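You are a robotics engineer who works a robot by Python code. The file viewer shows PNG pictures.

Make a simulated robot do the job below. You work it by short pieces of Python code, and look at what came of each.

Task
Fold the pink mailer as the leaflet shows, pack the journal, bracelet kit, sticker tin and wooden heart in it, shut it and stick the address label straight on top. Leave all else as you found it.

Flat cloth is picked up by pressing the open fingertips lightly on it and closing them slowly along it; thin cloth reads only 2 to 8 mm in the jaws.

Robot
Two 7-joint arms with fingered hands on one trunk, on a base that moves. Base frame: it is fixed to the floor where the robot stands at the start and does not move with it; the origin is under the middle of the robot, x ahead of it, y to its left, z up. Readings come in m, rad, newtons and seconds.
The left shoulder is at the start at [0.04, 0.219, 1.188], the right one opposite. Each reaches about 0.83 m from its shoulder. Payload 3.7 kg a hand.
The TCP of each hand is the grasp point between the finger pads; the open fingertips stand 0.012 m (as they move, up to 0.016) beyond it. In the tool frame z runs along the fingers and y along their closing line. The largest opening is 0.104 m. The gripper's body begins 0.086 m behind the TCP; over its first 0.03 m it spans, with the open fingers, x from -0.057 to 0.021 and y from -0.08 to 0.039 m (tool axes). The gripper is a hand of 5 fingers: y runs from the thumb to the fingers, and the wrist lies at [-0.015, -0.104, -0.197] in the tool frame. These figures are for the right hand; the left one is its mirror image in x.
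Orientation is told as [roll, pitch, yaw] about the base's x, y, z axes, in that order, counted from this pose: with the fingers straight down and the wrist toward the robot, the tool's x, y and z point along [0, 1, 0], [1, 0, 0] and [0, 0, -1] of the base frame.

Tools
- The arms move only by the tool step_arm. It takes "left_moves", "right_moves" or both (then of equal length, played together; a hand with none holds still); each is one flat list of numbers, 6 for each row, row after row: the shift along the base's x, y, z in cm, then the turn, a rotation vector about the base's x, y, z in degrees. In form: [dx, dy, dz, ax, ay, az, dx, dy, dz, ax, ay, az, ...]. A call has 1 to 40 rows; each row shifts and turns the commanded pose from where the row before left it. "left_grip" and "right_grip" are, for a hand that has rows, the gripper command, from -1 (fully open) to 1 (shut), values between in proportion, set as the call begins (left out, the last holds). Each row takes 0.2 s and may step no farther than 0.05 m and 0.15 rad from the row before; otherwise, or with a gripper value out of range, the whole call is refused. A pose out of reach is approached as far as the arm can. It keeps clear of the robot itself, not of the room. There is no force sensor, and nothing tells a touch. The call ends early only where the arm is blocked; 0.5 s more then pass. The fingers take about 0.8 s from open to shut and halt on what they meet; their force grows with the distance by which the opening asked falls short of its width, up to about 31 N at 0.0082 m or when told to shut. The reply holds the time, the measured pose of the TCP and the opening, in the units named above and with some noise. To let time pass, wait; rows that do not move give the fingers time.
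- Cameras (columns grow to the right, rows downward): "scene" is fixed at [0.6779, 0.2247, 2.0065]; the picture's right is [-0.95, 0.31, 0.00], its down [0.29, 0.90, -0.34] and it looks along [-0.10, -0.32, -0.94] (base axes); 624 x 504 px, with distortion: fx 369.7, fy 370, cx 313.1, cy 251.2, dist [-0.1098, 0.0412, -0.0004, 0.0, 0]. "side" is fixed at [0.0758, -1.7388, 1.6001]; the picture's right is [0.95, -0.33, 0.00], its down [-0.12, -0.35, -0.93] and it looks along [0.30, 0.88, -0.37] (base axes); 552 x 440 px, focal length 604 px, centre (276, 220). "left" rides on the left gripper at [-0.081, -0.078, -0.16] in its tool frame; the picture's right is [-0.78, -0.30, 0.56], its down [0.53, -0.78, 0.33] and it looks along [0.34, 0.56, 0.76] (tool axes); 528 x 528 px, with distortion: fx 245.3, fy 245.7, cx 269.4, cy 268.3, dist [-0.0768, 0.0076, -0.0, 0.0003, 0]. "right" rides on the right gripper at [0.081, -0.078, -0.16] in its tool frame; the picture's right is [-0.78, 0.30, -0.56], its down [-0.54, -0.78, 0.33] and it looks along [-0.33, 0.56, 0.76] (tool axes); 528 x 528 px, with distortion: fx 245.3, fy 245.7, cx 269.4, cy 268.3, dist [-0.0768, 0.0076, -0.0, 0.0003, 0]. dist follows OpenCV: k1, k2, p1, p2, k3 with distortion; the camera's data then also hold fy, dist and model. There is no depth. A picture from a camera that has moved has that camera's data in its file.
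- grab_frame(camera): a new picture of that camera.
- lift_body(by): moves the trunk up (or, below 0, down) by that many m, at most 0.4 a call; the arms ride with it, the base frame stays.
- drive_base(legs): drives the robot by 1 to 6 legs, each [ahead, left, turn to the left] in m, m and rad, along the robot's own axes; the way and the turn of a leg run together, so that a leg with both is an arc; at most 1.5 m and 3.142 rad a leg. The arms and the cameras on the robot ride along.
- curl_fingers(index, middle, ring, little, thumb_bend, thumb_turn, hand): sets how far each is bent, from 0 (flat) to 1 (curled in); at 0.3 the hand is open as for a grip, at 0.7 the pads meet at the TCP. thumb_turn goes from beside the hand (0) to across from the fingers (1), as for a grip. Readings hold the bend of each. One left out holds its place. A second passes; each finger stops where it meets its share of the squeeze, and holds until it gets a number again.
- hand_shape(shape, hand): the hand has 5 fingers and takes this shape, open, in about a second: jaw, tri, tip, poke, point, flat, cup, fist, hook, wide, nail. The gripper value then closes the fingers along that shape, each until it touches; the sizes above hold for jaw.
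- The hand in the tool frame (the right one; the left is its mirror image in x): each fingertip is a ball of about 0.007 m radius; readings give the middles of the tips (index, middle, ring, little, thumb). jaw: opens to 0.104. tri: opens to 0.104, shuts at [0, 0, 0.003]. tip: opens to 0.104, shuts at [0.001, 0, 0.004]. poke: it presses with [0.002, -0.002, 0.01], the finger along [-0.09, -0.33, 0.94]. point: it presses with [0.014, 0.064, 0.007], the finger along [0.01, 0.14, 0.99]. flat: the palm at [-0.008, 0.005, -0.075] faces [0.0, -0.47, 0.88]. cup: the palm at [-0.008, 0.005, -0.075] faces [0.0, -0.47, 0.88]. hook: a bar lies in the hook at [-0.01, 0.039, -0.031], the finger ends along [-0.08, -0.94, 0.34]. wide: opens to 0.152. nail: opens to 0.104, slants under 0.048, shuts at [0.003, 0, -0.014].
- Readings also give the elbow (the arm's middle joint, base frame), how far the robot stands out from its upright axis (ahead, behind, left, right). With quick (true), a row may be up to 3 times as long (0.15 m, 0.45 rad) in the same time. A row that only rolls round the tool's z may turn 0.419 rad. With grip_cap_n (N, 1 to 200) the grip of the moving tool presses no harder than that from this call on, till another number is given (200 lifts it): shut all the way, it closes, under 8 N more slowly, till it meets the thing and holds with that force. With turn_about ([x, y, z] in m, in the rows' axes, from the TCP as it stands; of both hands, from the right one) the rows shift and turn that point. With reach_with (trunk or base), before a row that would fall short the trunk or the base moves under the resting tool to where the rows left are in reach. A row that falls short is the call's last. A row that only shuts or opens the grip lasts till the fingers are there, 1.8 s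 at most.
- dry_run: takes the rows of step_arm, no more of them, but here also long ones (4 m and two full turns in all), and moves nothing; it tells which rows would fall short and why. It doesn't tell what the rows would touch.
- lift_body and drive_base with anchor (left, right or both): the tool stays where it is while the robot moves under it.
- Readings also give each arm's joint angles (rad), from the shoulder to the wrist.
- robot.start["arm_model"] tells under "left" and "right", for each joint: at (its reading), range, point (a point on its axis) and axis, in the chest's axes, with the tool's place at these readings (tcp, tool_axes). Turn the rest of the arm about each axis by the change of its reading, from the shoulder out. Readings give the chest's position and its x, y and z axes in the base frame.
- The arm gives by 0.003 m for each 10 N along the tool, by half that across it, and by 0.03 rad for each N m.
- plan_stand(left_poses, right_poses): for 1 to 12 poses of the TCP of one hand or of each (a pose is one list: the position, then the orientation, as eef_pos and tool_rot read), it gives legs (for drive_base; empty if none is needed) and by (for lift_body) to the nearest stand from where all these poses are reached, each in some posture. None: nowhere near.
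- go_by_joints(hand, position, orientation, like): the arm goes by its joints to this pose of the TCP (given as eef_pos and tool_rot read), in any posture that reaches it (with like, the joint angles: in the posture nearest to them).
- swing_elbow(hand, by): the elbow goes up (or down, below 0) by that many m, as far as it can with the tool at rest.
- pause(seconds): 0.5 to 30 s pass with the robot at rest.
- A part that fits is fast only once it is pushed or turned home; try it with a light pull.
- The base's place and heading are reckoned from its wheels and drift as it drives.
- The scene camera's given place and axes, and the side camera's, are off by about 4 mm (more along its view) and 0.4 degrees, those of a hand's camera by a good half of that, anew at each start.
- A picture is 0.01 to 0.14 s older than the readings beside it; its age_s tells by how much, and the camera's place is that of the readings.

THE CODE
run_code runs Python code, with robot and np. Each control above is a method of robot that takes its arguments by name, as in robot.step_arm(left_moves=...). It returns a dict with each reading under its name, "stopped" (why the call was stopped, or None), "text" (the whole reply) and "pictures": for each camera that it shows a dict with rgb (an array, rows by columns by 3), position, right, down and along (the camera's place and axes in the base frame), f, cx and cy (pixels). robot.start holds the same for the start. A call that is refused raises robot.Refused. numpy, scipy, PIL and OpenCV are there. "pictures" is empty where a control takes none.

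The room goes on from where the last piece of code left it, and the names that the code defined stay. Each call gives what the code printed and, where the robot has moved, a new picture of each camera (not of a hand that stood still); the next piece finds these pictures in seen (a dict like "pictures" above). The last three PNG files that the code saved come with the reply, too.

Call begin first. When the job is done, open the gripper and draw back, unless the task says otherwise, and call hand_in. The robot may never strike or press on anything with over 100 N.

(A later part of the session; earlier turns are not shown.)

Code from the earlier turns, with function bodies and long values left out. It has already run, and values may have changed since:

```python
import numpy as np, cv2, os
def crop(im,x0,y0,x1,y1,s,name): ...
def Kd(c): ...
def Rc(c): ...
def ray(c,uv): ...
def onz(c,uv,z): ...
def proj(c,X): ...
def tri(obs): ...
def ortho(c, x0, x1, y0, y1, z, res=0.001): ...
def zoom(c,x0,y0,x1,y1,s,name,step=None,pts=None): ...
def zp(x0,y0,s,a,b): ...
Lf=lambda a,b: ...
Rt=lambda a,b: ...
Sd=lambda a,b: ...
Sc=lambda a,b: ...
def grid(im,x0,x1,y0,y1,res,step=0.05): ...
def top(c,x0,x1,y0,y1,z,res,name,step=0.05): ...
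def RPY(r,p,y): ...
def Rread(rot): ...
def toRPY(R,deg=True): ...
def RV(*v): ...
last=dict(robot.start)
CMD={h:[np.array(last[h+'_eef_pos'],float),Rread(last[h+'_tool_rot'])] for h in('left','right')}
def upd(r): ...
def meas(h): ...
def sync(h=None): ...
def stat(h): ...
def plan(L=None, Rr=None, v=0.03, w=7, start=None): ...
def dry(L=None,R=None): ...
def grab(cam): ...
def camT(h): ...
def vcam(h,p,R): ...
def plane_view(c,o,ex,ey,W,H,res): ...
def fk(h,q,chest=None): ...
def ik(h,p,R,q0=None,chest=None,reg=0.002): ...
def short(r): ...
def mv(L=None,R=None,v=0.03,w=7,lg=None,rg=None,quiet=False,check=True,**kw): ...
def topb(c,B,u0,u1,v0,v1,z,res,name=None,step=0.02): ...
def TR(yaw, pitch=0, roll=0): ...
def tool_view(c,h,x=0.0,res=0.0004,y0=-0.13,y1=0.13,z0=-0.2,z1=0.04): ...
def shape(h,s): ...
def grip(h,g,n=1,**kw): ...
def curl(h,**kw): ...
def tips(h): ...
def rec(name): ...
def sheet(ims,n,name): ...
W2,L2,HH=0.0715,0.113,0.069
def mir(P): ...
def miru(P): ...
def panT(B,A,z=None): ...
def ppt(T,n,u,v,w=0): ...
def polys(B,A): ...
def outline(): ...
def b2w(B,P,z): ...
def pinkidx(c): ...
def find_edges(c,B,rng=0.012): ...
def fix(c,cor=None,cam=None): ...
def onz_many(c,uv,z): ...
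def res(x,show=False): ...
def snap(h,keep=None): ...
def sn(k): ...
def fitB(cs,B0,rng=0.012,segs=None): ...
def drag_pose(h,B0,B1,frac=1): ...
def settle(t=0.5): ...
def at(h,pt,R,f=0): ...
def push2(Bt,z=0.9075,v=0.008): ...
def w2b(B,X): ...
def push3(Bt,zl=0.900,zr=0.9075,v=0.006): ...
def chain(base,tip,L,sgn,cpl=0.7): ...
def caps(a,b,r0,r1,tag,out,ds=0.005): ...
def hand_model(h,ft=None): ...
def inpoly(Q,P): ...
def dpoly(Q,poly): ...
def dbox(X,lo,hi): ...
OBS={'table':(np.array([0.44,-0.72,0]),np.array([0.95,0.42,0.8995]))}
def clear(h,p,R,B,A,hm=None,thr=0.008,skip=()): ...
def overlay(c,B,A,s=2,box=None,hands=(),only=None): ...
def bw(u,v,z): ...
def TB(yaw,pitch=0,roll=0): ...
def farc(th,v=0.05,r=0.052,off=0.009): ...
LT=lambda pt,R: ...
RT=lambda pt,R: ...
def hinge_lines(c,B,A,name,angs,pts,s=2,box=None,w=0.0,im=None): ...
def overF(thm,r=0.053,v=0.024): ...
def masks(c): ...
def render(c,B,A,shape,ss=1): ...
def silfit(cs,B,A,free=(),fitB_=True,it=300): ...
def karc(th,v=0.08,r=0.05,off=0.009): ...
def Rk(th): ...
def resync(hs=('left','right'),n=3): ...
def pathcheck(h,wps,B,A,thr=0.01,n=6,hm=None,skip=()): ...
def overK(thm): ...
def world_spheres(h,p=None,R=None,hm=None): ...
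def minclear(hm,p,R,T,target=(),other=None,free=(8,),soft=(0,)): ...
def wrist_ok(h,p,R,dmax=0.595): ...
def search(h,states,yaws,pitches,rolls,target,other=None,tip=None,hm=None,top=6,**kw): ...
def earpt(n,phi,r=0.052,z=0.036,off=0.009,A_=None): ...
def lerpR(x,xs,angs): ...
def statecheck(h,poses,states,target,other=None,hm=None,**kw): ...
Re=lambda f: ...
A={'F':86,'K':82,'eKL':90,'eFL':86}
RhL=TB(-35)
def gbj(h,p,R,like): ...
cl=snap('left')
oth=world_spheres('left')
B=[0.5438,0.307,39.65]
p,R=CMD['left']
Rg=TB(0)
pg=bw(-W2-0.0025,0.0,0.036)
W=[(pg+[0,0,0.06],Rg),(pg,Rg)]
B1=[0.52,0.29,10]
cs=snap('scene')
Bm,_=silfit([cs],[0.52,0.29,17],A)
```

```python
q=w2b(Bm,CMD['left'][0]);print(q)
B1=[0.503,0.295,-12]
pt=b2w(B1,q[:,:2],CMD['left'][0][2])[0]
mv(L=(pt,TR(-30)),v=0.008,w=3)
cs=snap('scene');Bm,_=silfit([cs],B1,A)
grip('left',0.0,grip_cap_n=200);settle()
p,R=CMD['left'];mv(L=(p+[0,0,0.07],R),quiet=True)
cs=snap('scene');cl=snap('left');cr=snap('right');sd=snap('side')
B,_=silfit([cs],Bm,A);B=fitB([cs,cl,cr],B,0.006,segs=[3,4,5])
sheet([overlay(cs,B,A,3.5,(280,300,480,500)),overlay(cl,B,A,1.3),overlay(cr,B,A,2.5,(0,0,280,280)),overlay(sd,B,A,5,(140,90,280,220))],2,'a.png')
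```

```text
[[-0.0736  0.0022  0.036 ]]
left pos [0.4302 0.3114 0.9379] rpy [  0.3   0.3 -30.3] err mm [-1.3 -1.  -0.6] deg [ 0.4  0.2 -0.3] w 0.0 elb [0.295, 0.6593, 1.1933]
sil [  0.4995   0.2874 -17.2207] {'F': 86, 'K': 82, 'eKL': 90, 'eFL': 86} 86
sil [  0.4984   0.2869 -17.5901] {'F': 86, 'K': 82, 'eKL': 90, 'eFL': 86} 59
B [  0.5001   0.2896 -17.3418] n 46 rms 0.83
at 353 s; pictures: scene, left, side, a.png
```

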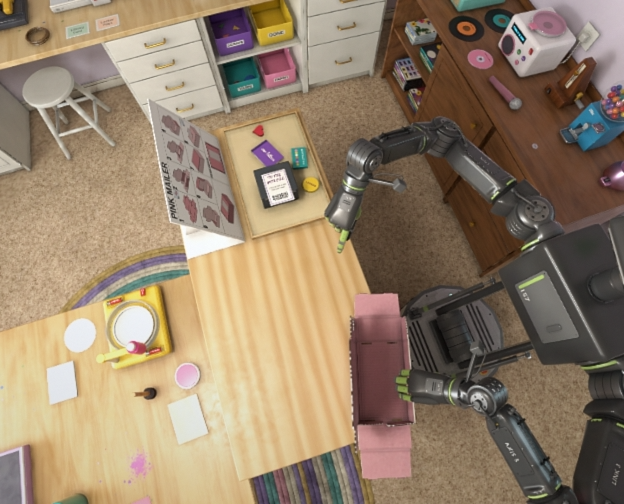

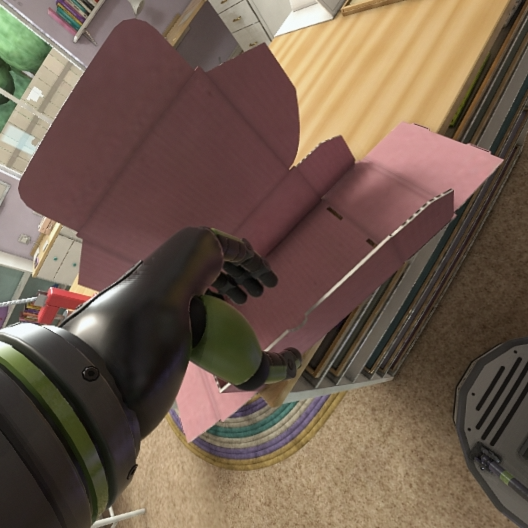

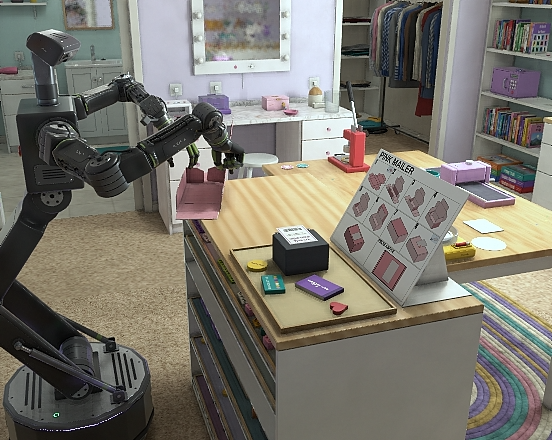

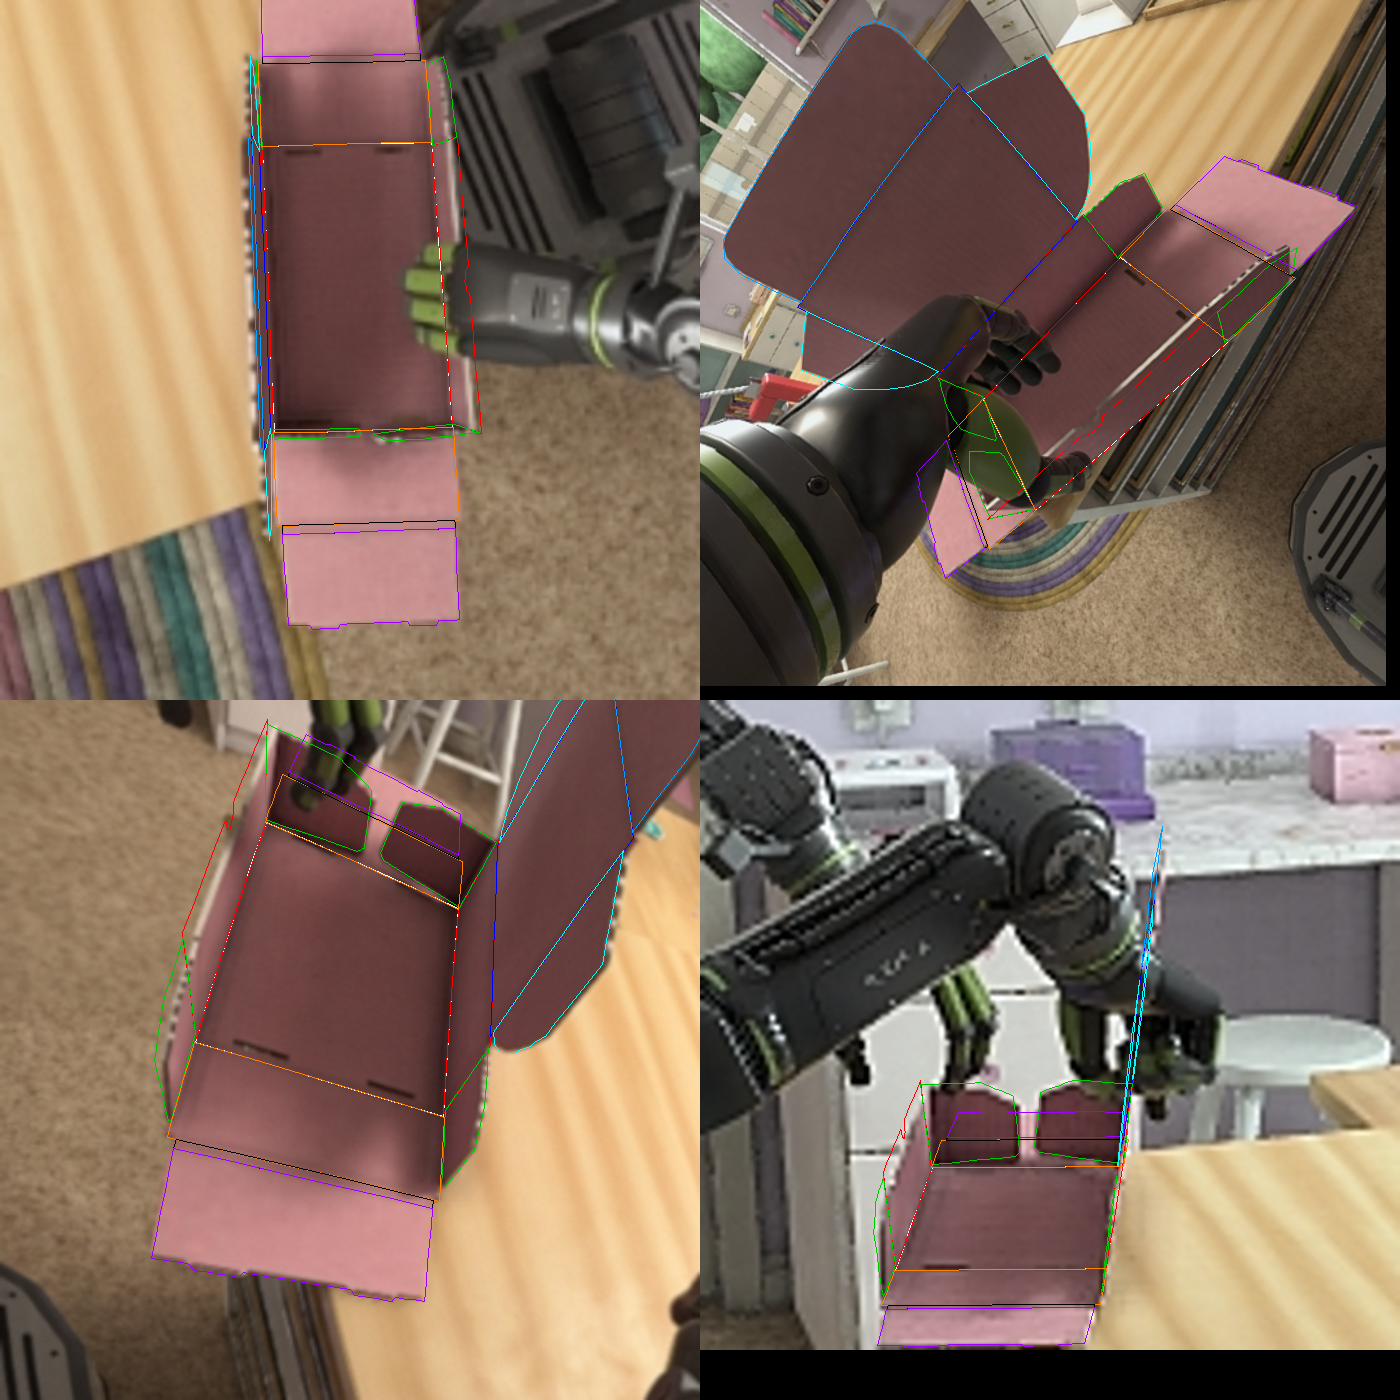

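```python
A={'F':91,'K':82,'eKL':90,'eFL':86}
RhL=TB(-35)
W=[(bw(-0.04,0.02,0.11),TB(-25)),(bw(-0.006,0.035,0.10),RhL),(bw(-0.006,0.035,0.022),RhL)]
grip('left',-0.3);pathcheck('left',W,B,A)
mv(L=W,quiet=True);mv(L=(bw(-0.007,0.036,0.007),RhL),v=0.005);print(w2b(B,tips('left')))
oth=world_spheres('left')
for n,z in(('eKR',0.036),('eFR',0.038)):
  for phis in([-15,10,35],[35,60,90],[90,112,132]):
    print(n,phis);search('right',[(earpt(n,f,z=z,r=0.053),{**A,n:max(f,0)}) for f in phis],range(45,136,15),[-40,-25,-10,5,20],[-30,-15,0,15,30],[n],oth,top=5)
```

```text
left near: {}
left pos [0.5058 0.3231 0.9136] rpy [  0.3  -0.3 -52.5] err mm [ 1.7 -2.9  4.1] deg [-0.1 -0.5 -0.2] w 0.0667 elb [0.2968, 0.6565, 1.1701]
[[ 0.0246  0.0053  0.0072]
 [ 0.0345  0.0196  0.0075]
 [ 0.0449  0.0324  0.0116]
 [ 0.055   0.0432  0.0254]
 [-0.0389  0.0577  0.0084]]
eKR [-15, 10, 35]
(np.float64(10.4), 60, 20, 30, 'eKR:index')
(np.float64(10.3), 75, -25, 30, 'eKR:index')
(np.float64(10.3), 75, -10, 30, 'eKR:index')
(np.float64(10.3), 75, 5, 30, 'eKR:index')
(np.float64(10.2), 45, 20, 30, 'eKR:index')
eKR [35, 60, 90]
(np.float64(11.1), 75, -25, 30, 'eKR:index')
(np.float64(11.1), 90, -40, 15, 'eKR:index')
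(np.float64(11.1), 105, -40, 15, 'eKR:index')
(np.float64(10.8), 105, -40, 0, 'eKR:index')
(np.float64(10.8), 135, -40, -30, 'eKR:index')
eKR [90, 112, 132]
(np.float64(11.8), 105, -40, -30, 'eKR:index')
(np.float64(11.6), 45, -40, 15, 'eKR:index')
(np.float64(11.6), 90, -40, -15, 'eKR:index')
(np.float64(11.5), 75, -40, 0, 'eKR:index')
(np.float64(11.5), 90, -40, -30, 'eKR:index')
eFR [-15, 10, 35]
(np.float64(10.4), 135, 20, -30, 'eFR:index')
(np.float64(10.3), 120, 20, -30, 'eFR:index')
(np.float64(10.1), 105, -25, -30, 'eFR:index')
(np.float64(10.1), 120, 5, -30, 'eFR:index')
(np.float64(9.8), 90, -40, -15, 'eFR:index')
eFR [35, 60, 90]
(np.float64(11.4), 75, -40, -15, 'eFR:index')
(np.float64(11.3), 60, -40, 0, 'eFR:index')
(np.float64(11.0), 90, -40, -15, 'eFR:index')
(np.float64(11.0), 105, -25, -30, 'eFR:index')
(np.float64(10.8), 75, -40, 0, 'eFR:index')
eFR [90, 112, 132]
(np.float64(11.5), 105, -40, 0, 'eFR:index')
(np.float64(11.3), 60, -25, 30, 'eFR:index')
(np.float64(11.1), 75, -25, 30, 'eFR:index')
(np.float64(11.1), 90, -40, 0, 'eFR:index')
(np.float64(10.9), 45, -25, 30, 'eFR:index')
at 357 s; pictures: scene, left, side
```

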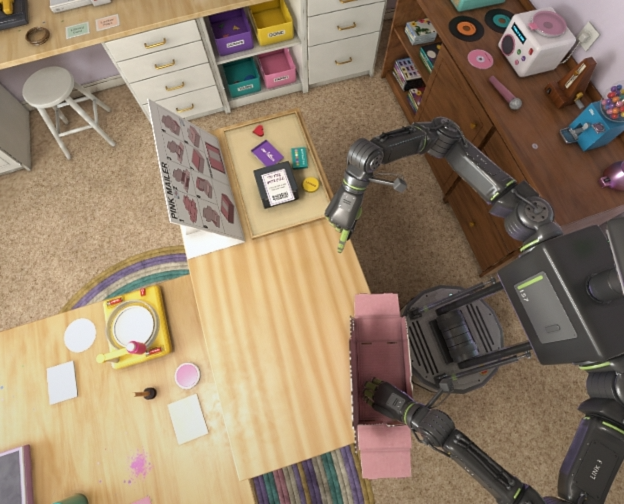

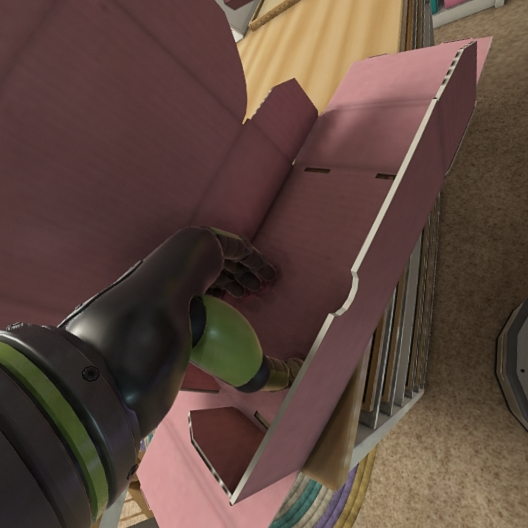

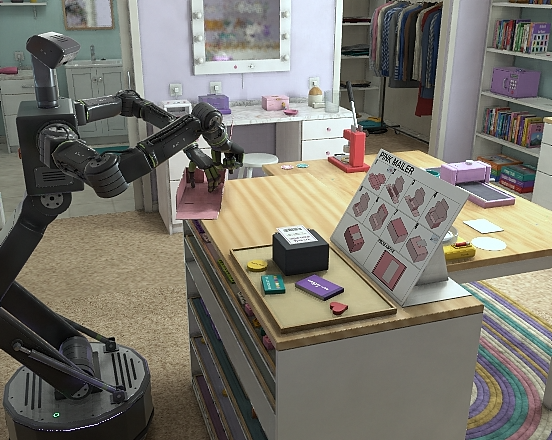

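```python
OBS['tray']=(np.array([0.45,-0.70,0.89]),np.array([0.74,-0.245,0.92]))
OBS['disp']=(np.array([0.54,-0.46,0.89]),np.array([0.67,-0.29,0.995]))
OBS['leaf']=(np.array([0.75,-0.68,0.89]),np.array([0.95,-0.24,1.17]))
Re=lambda f:lerpR(f,[0,60,130],[(78,-22,25),(85,-32,15),(78,-36,-3)])
W=[RT(bw(0.09,-0.26,0.09),Re(0)),RT(earpt('eKR',-22),Re(0))]
pathcheck('right',W,B,A)
fs=np.linspace(-10,128,18);P=[RT(earpt('eKR',f),Re(f)) for f in fs]
statecheck('right',P,[{**A,'eKR':max(f,0)} for f in fs],['eKR'],oth)
dry(R=W+P[::3])
mv(R=W);mv(R=P,v=0.01);print(w2b(B,tips('right')[0]),last['right_fingertips'][0])
c1=snap('left')
mv(R=[RT(earpt('eKR',f),Re(f)) for f in(110,90,70)]+[RT(bw(0.0,-0.21,0.10),TB(90,-30))],v=0.015,quiet=True)
c2=snap('left')
E3=[(0.1375,-.112),(0.1345,-.154),(0.122,-.177),(0.079,-.177)]
sheet([hinge_lines(c1,B,A,'eKR',range(110,141,10),E3,3,(200,30,430,260)),hinge_lines(c2,B,A,'eKR',range(70,101,10),E3,3,(200,30,430,260))],2,'a.png')
```

```text
right near: {}
[(19, 'eKR:index'), (11, 'eKR:index'), (10, 'eKR:index'), (10, 'eKR:index'), (10, 'eKR:index'), (11, 'eKR:index'), (11, 'eKR:index'), (11, 'eKR:index'), (11, 'eKR:index'), (11, 'eKR:index'), (11, 'eKR:index'), (11, 'eKR:index'), (11, 'eKR:index'), (11, 'eKR:index'), (11, 'eKR:index'), (11, 'eKR:index'), (11, 'eKR:index'), (11, 'eKR:index')]
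every row is in reach
right fingertips at the last pose, as now bent (base frame): [[0.496, 0.188, 0.945], [0.476, 0.097, 0.952], [0.488, 0.085, 0.953], [0.498, 0.078, 0.956], [0.475, 0.152, 0.948]]
right pos [0.5387 0.0559 0.9063] rpy [ 25.  -21.9  60.3] err mm [ 1.6 -0.3  2. ] deg [-0.1  0.  -0.4] w 0.0961 elb [0.254, -0.1726, 1.0549]
right pos [0.4924 0.148  0.9061] rpy [ -2.3 -35.8  61.1] err mm [ 1.1 -0.1 -1.4] deg [-0.1  0.2  0.3] w 0.0 elb [0.1819, -0.2219, 1.0441]
[[ 0.0315 -0.0841  0.04  ]] [0.014, 0.0631, 0.0]
at 369 s; pictures: scene, right, left, side, a.png
```

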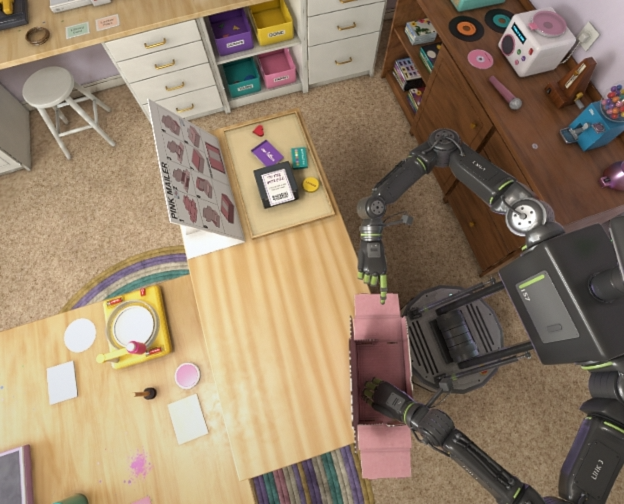

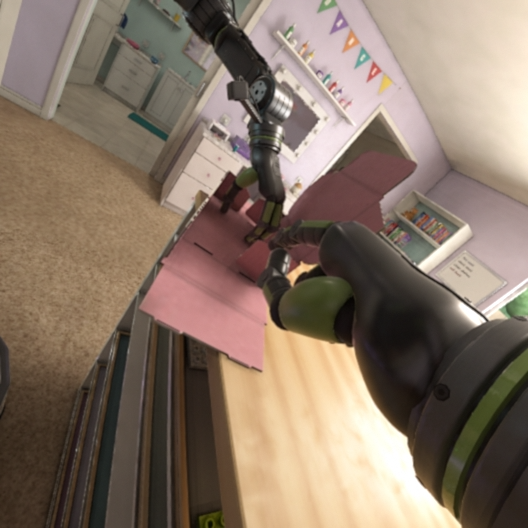

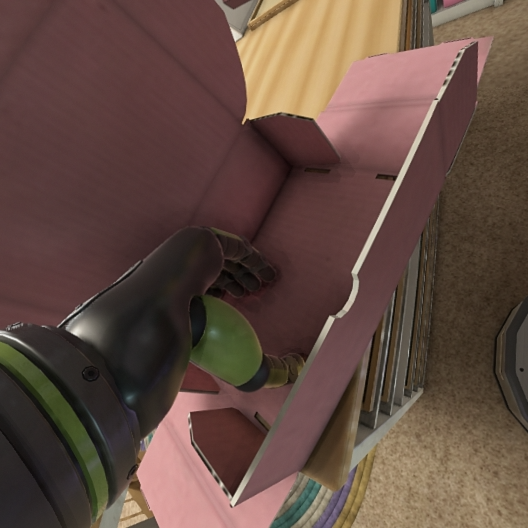

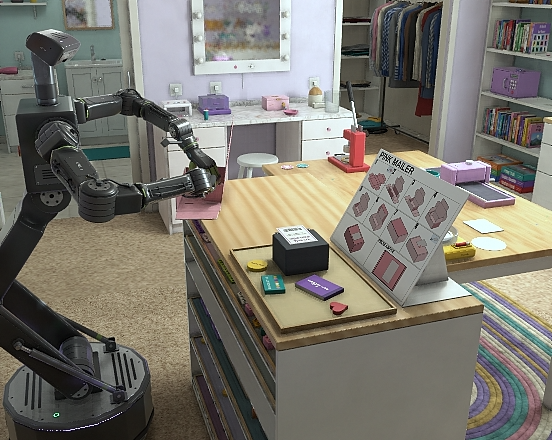

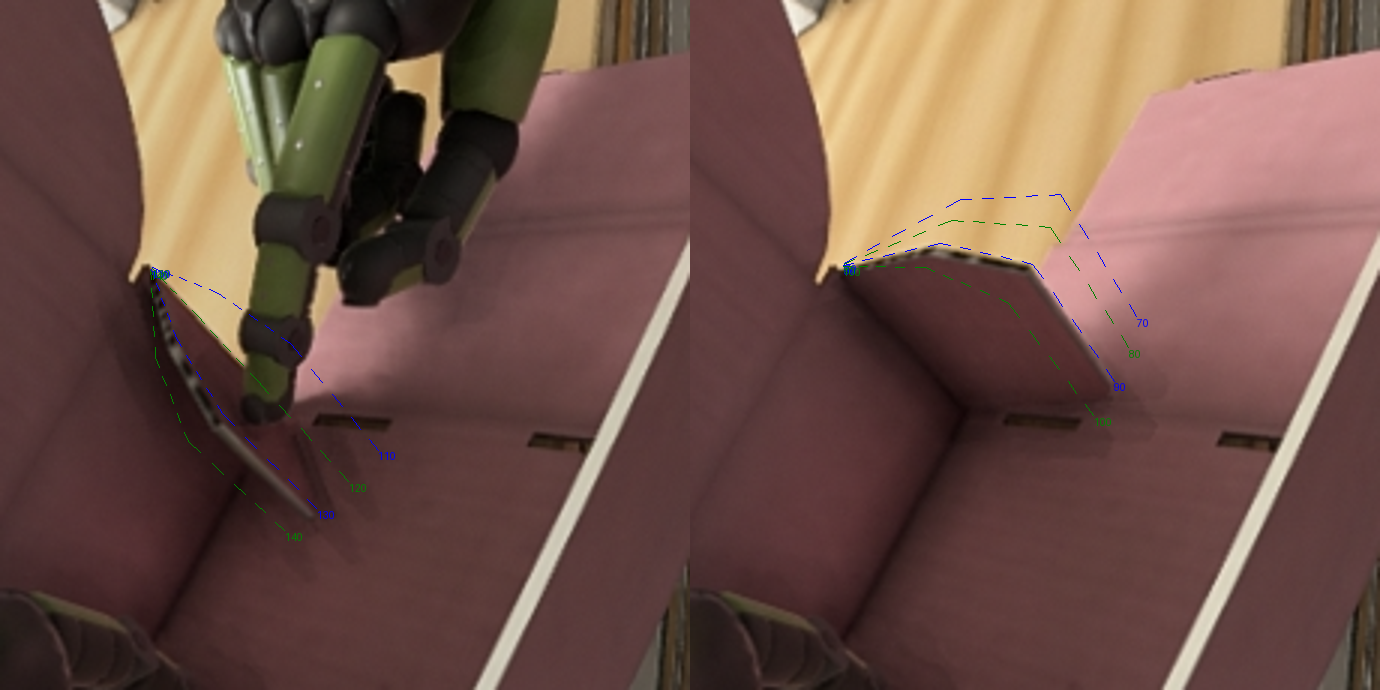

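```python
A['eKR']=91
Re=lambda f:lerpR(f,[0,50,130],[(105,-22,-25),(95,-32,-15),(90,-36,0)])
W=[RT(earpt('eFR',-25,z=0.11,r=0.06),Re(0)),RT(earpt('eFR',-22,z=0.04),Re(0))]
pathcheck('right',W,B,A)
fs=np.linspace(-10,126,18);P=[RT(earpt('eFR',f,z=0.036),Re(f)) for f in fs]
statecheck('right',P,[{**A,'eFR':max(f,0)} for f in fs],['eFR'],oth)
dry(R=W+P[::3])
mv(R=W);mv(R=P,v=0.01);print(w2b(B,tips('right')[0]),last['right_fingertips'][0])
c1=snap('left')
mv(R=[RT(earpt('eFR',f,z=0.036),Re(f)) for f in(110,90,70)]+[RT(bw(-0.02,-0.21,0.12),TB(90,-20))],v=0.015,quiet=True)
c2=snap('left');sd=snap('side');cs=snap('scene')
E3=[(-0.1375,-.112),(-0.1345,-.154),(-0.122,-.177),(-0.079,-.177)]
sheet([hinge_lines(c1,B,A,'eFR',range(110,141,10),E3,3,(250,30,480,260)),hinge_lines(c2,B,A,'eFR',range(70,101,10),E3,3,(250,30,480,260)),overlay(cs,B,{**A,'eFR':87},3.5,(280,300,480,500))],2,'a.png')
```

```text
right near: {}
[(18, 'eFR:index'), (11, 'eFR:index'), (9, 'eFR:index'), (10, 'eFR:index'), (10, 'eFR:index'), (10, 'eFR:index'), (11, 'eFR:index'), (11, 'eFR:index'), (11, 'eFR:index'), (12, 'eFR:index'), (12, 'eFR:index'), (12, 'eFR:index'), (12, 'eFR:index'), (12, 'eFR:index'), (12, 'eFR:index'), (12, 'eFR:index'), (12, 'eFR:index'), (12, 'eFR:index')]
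every row is in reach
right fingertips at the last pose, as now bent (base frame): [[0.453, 0.199, 0.936], [0.446, 0.107, 0.946], [0.46, 0.098, 0.948], [0.471, 0.092, 0.952], [0.437, 0.162, 0.941]]
right pos [0.3712 0.1113 0.9248] rpy [-25.  -21.8  87.6] err mm [1.2 0.5 0.8] deg [-0.2 -0.  -0.1] w 0.096 elb [0.1031, -0.2692, 1.1089]
right pos [0.4517 0.1612 0.9004] rpy [ -0.6 -36.   72.5] err mm [ 1.4 -0.2  0.2] deg [ 0.2  0.  -0.3] w 0.0 elb [0.173, -0.2123, 1.0336]
[[-0.0218 -0.0849  0.0341]] [0.014, 0.0634, 0.0011]
at 379 s; pictures: scene, right, side, a.png
```

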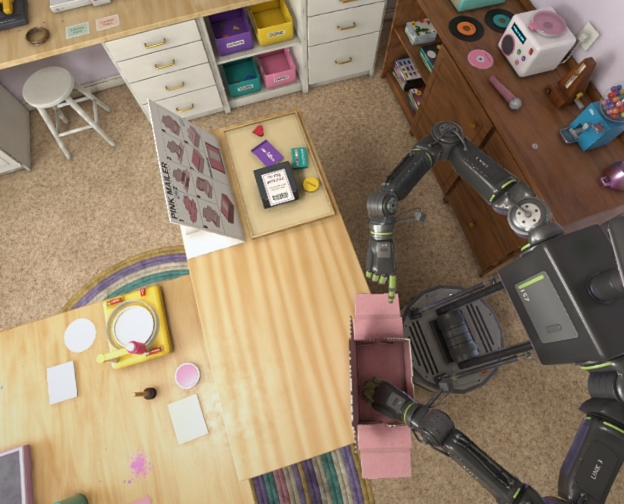

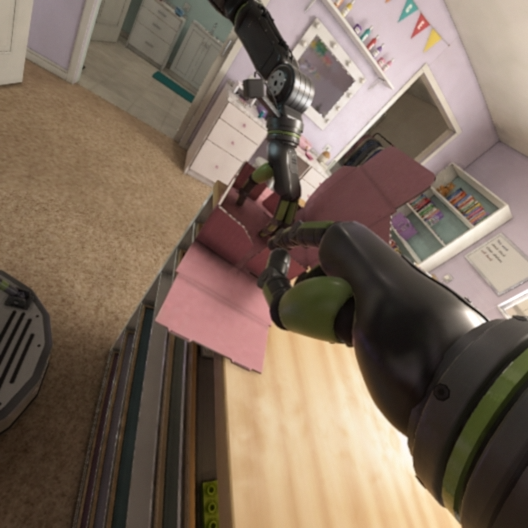

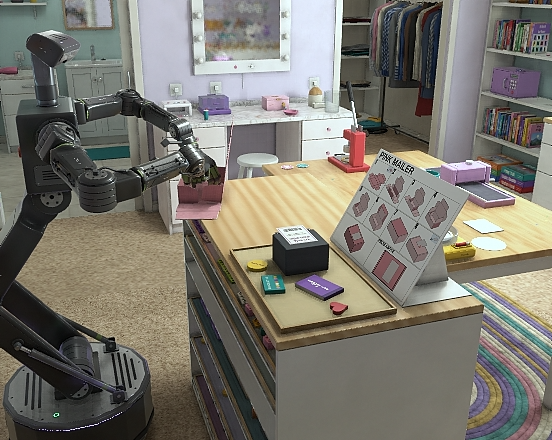

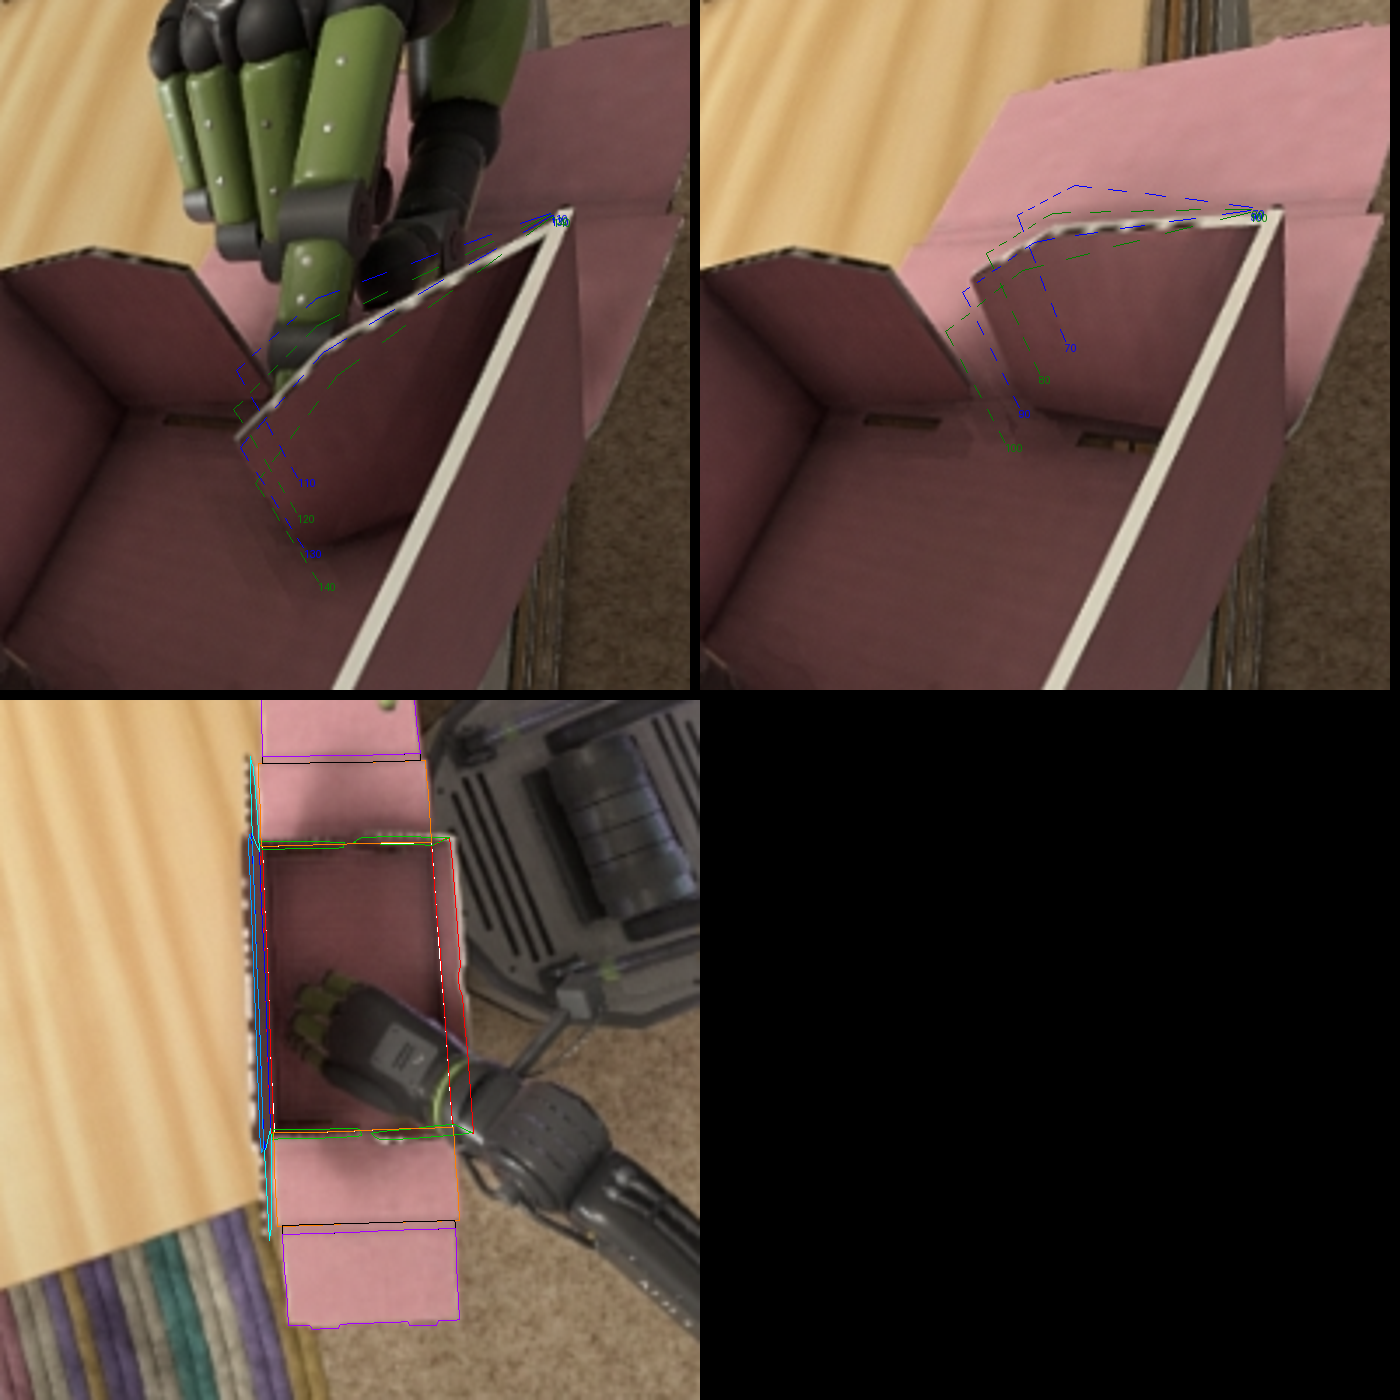

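```python
A.update(eFR=87,F=87)
def sidept(side,s,z,u): # s outward from the side wall's hinge, z above hinge
    sg=1 if side=='L' else -1;return bw(u,sg*(L2+s),z-0.0012)
def sarc(side,th,d=0.105,u=-0.04,off=0.009):
    t=np.radians(th);return sidept(side,d*np.cos(t)+off*np.sin(t),d*np.sin(t)-off*np.cos(t),u)
Rs=lambda t:lerpR(t,[0,40,95],[(62,-76,0),(70,-62,0),(80,-45,0)])
W=[RT(bw(-0.12,-0.30,0.05),TB(65,-55)),RT(bw(-0.11,-0.29,-0.04),Rs(0)),RT(sarc('R',-12),Rs(0))]
pathcheck('right',W,B,A)
ts=np.linspace(-6,96,18);P=[RT(sarc('R',t),Rs(t)) for t in ts]
statecheck('right',P,[{**A,'oR':min(max(t,0),90),'sR':max(t-90,0)*3} for t in ts],['iR'],oth)
dry(R=W+P[::3])
mv(R=W);print(last['right_joint angles'])
mv(R=P[:9],v=0.015);c1=snap('left');s1=snap('side')
mv(R=P[9:],v=0.015);print(w2b(B,tips('right')[0]),last['right_fingertips'][0]);stat('left')
c2=snap('left')
sheet([overlay(c1,B,{**A,'oR':38,'sR':5,'iR':5},2.4,(230,0,528,290)),overlay(c2,B,{**A,'oR':88,'sR':12,'iR':12},2.4,(230,0,528,290))],2,'a.png')
```

```text
right near: {}
[(19, 'iR:index'), (8, 'iR:index'), (8, 'iR:index'), (9, 'iR:index'), (9, 'iR:index'), (9, 'iR:index'), (9, 'iR:index'), (9, 'iR:index'), (10, 'iR:index'), (10, 'iR:index'), (10, 'iR:index'), (10, 'iR:index'), (10, 'iR:index'), (11, 'iR:index'), (11, 'iR:index'), (11, 'iR:index'), (11, 'iR:index'), (12, 'iR:index')]
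every row is in reach
right fingertips at the last pose, as now bent (base frame): [[0.424, 0.175, 1.006], [0.4, 0.086, 0.992], [0.411, 0.074, 0.992], [0.42, 0.065, 0.995], [0.401, 0.141, 1.0]]
right pos [0.4    0.0767 0.8105] rpy [  0.6 -76.   43.9] err mm [ 2.7 -0.1  0.2] deg [ 0.1  0.1 -0.2] w 0.0 elb [-0.0037, -0.0026, 0.8694]
[-0.204, 0.103, 0.267, 1.428, 2.292, -1.262, -2.073]
right pos [0.3985 0.0811 0.9117] rpy [ -0.1 -61.3  52.7] err mm [ 2.1 -0.1  1.4] deg [-0.1  0.  -0.4] w 0.0958 elb [-0.0192, -0.1033, 0.8968]
right pos [0.4217 0.1505 0.9621] rpy [ -0.1 -45.1  62.5] err mm [ 0.7  0.5 -0.6] deg [ 0.1 -0.1 -0.2] w 0.0958 elb [0.0891, -0.1827, 0.9455]
[[-0.0389 -0.1101  0.1039]] [0.0136, 0.0626, 0.0001]
left pos [0.505  0.3215 0.914 ] rpy [  0.3  -0.2 -52.6] err mm [ 0.9 -4.5  4.5] deg [ 0.1 -0.4 -0.3] w 0.0627 elb [0.2956, 0.6579, 1.1751]
at 390 s; pictures: scene, right, side, a.png
```

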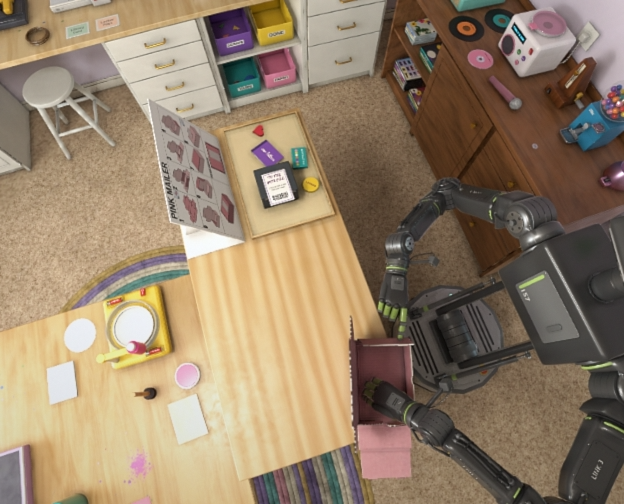

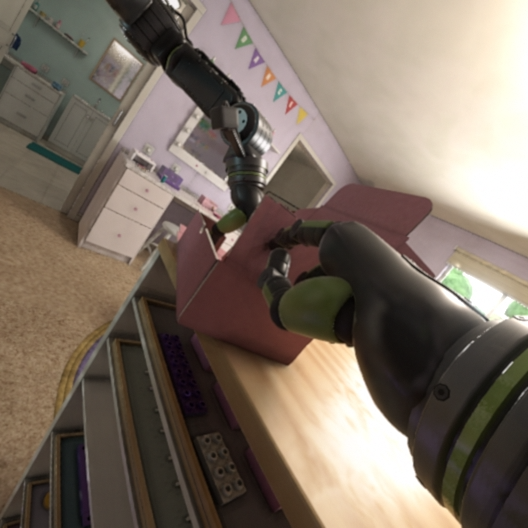

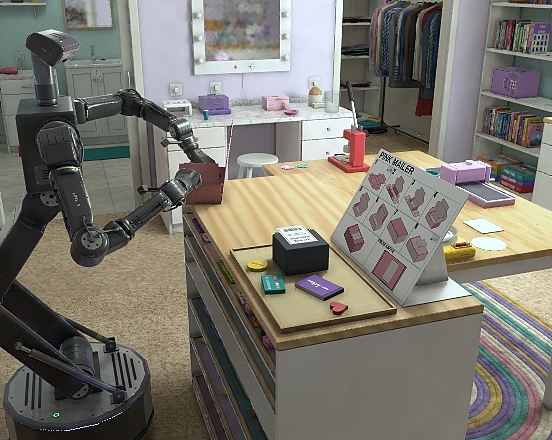

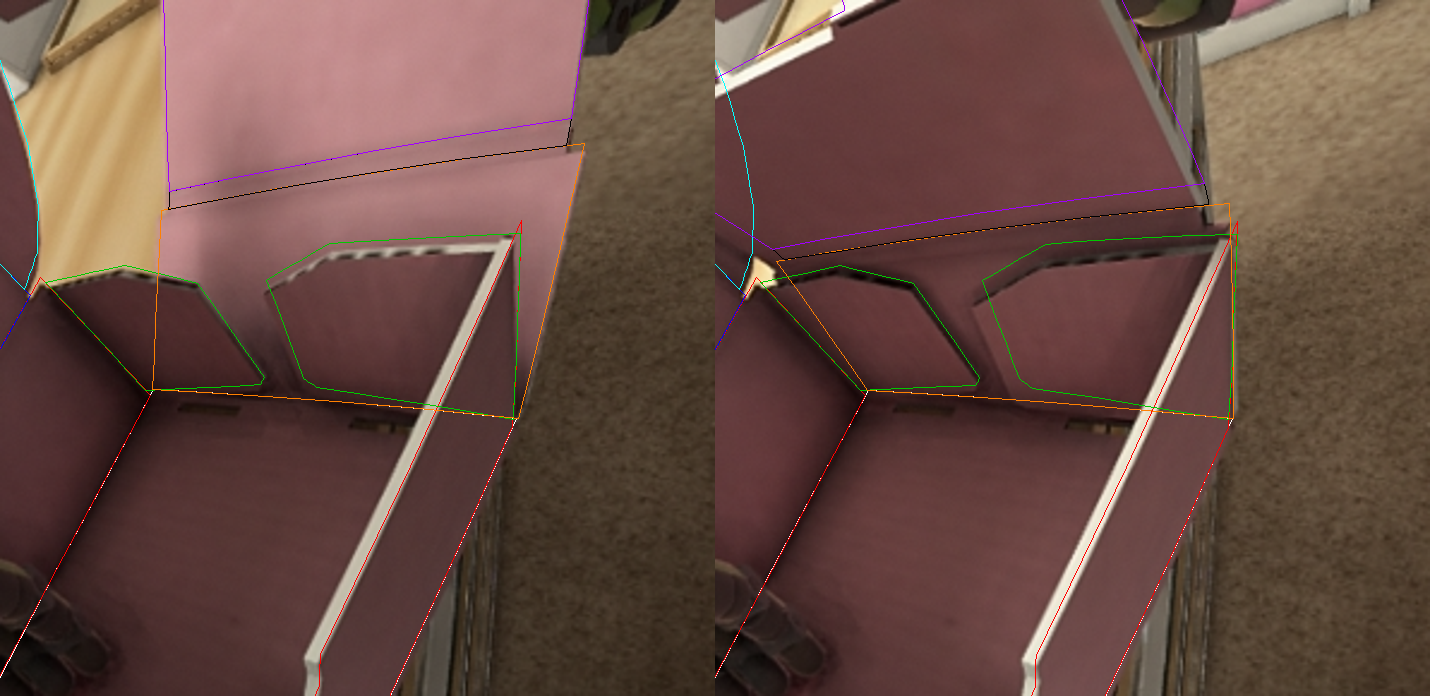

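```python
mv(R=[RT(sarc('R',t),Rs(t)) for t in(80,65,50,35)]+[RT(bw(-0.04,-0.27,0.10),TB(85,-45))],v=0.02,quiet=True)
shape('right','jaw');grip('right',0.0);settle();print(last['right_fingertips'])
cl=snap('left');cs=snap('scene');cr=snap('right')
Bx,Ax=silfit([cl,cr],B,{**A,'oR':50,'sR':0,'iR':0},free=['oR','sR'],fitB_=False)
sheet([overlay(cl,B,Ax,2.4,(230,0,528,290)),overlay(cr,B,Ax,2,(50,50,400,400))],2,'a.png')
```

```text
[[0.0049, 0.0333, 0.0041], [-0.011, 0.033, 0.004], [-0.0269, 0.0334, 0.0004], [-0.0436, 0.0363, -0.0119], [0.0007, -0.0335, 0.0035]]
sil [  0.5001   0.2896 -17.3418] {'F': 87, 'K': 82, 'eKL': 90, 'eFL': 86, 'eKR': 91, 'eFR': 87, 'oR': np.float64(57.3), 'sR': np.float64(3.7), 'iR': 0} 39
at 396 s; pictures: scene, right, side, a.png
```

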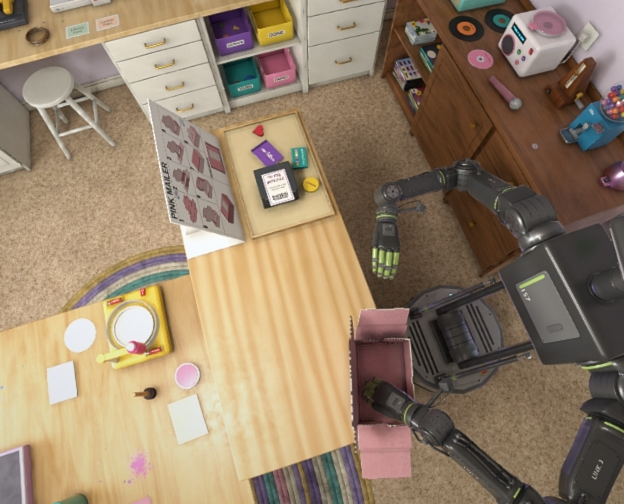

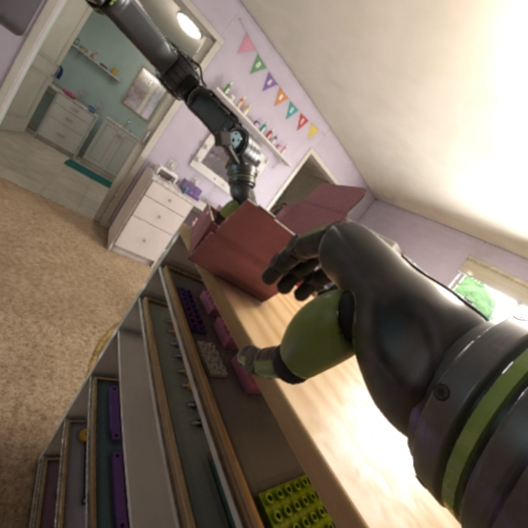

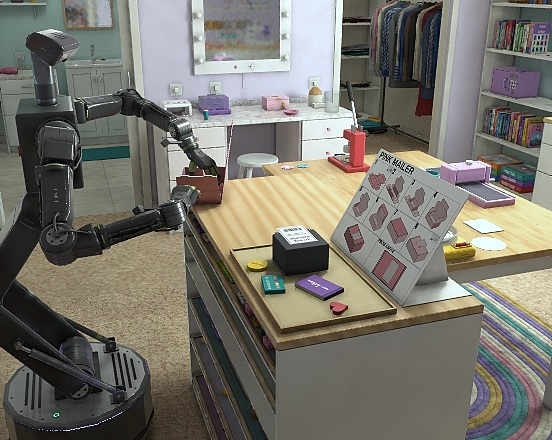

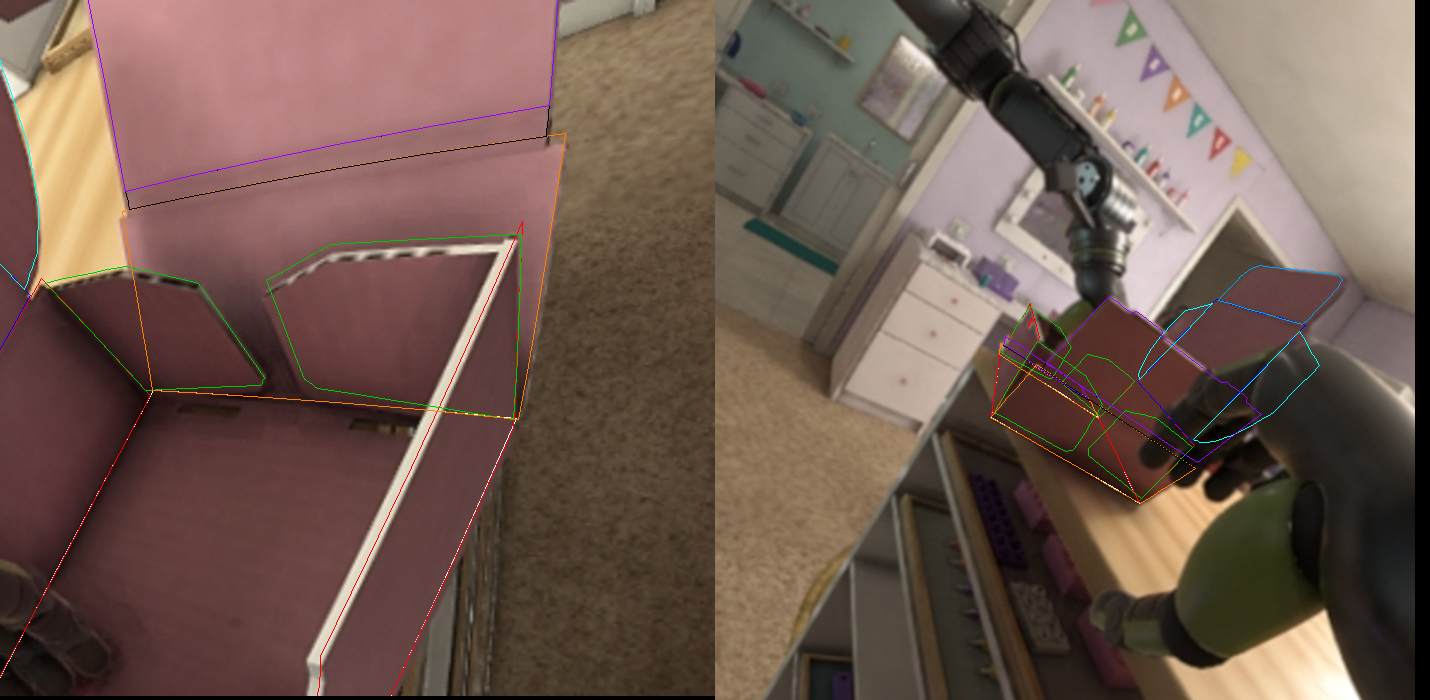

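```python
A.update(oR=57,sR=2,iR=2)
def jawpose(side,P,p,D,u=-0.008):
    h='left' if side=='L' else 'right';R=TB(-90 if side=='L' else 90,-p)
    mid=np.array([0,D/2,0.004]);return sidept(side,P[0],P[1],u)-R@mid,R
def gD(D): return float(np.clip(1-(D-0.015)/0.052,-1,1))
ROLL=[((0.095,0.07),60,dict(o=57)),((0.081,0.082),60,dict(o=57)),((0.065,0.095),59,dict(o=60)),((0.048,0.105),57,dict(o=70)),((0.028,0.112),55,dict(o=80)),((0.009,0.115),52,dict(o=90)),
((-0.012,0.116),48,dict(o=90,s=13,i=12)),((-0.028,0.109),44,dict(o=90,s=23,i=22)),((-0.040,0.096),40,dict(o=90,s=40,i=25)),((-0.045,0.086),36,dict(o=90,s=50,i=28)),((-0.047,0.0775),32.5,dict(o=90,s=55,i=35))]
def SA(side,d): return {**A,**{k+side:v for k,v in {'s':0,'i':0,**d}.items()}}
P=[jawpose('R',x,p,0.067) for x,p,_ in ROLL]
pathcheck('right',P[:1],B,A)
statecheck('right',P,[SA('R',d) for _,_,d in ROLL],['iR','oR'],oth,free=(8,9,10,12),soft=(0,1,2,4))
dry(R=P)
mv(R=P[0]);mv(R=P[1:8],v=0.008,w=3);c1=snap('left');r1=snap('right')
mv(R=P[8:],v=0.006,w=3);c2=snap('left');r2=snap('right');stat('left')
print(w2b(B,tips('right')))
sheet([overlay(c1,B,SA('R',ROLL[7][2]),2.4,(230,0,528,290),only=['oR','iR']),overlay(c2,B,SA('R',ROLL[-1][2]),2.4,(230,0,528,290),only=['oR','iR']),overlay(r1,None,{},2,(50,100,400,450)),overlay(r2,None,{},2,(50,100,400,450))],2,'a.png')
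```

```text
right near: {}
[(18, 'table:ttip'), (19, 'iR:middle'), (5, 'iR:middle'), (7, 'iR:middle'), (8, 'iR:middle'), (9, 'iR:middle'), (10, 'iR:middle'), (9, 'iR:middle'), (3, 'eFR:ttip'), (1, 'eFR:ttip'), (1, 'eFR:ttip')]
every row is in reach
right fingertips at the last pose, as now bent (base frame): [[0.468, 0.231, 0.978], [0.485, 0.226, 0.978], [0.499, 0.22, 0.982], [0.513, 0.21, 0.993], [0.457, 0.175, 0.943]]
right pos [0.4269 0.0757 0.9458] rpy [  0.1 -59.9  72.8] err mm [2.5 1.6 1.5] deg [-0.1  0.   0.2] w 0.0519 elb [0.0824, -0.1513, 0.9213]
right pos [0.4615 0.185  0.9907] rpy [  0.1 -43.9  72.6] err mm [ 2.4 -0.1  0.8] deg [-0.1  0.1  0. ] w 0.0531 elb [0.1714, -0.158, 0.959]
right pos [0.4657 0.1996 0.9649] rpy [  0.  -32.7  72.4] err mm [ 2.  -0.3  0.7] deg [ 0.2 -0.  -0.2] w 0.0525 elb [0.2025, -0.1546, 0.9768]
left pos [0.5049 0.3218 0.914 ] rpy [  0.2  -0.2 -52.7] err mm [ 0.8 -4.2  4.5] deg [ 0.  -0.3 -0.3] w 0.0631 elb [0.2986, 0.6583, 1.1742]
[[-0.0114 -0.0662  0.0771]
 [ 0.0057 -0.0652  0.0771]
 [ 0.021  -0.0679  0.0801]
 [ 0.0377 -0.0722  0.092 ]
 [-0.0068 -0.1224  0.0414]]
at 404 s; pictures: scene, right, side, a.png
```

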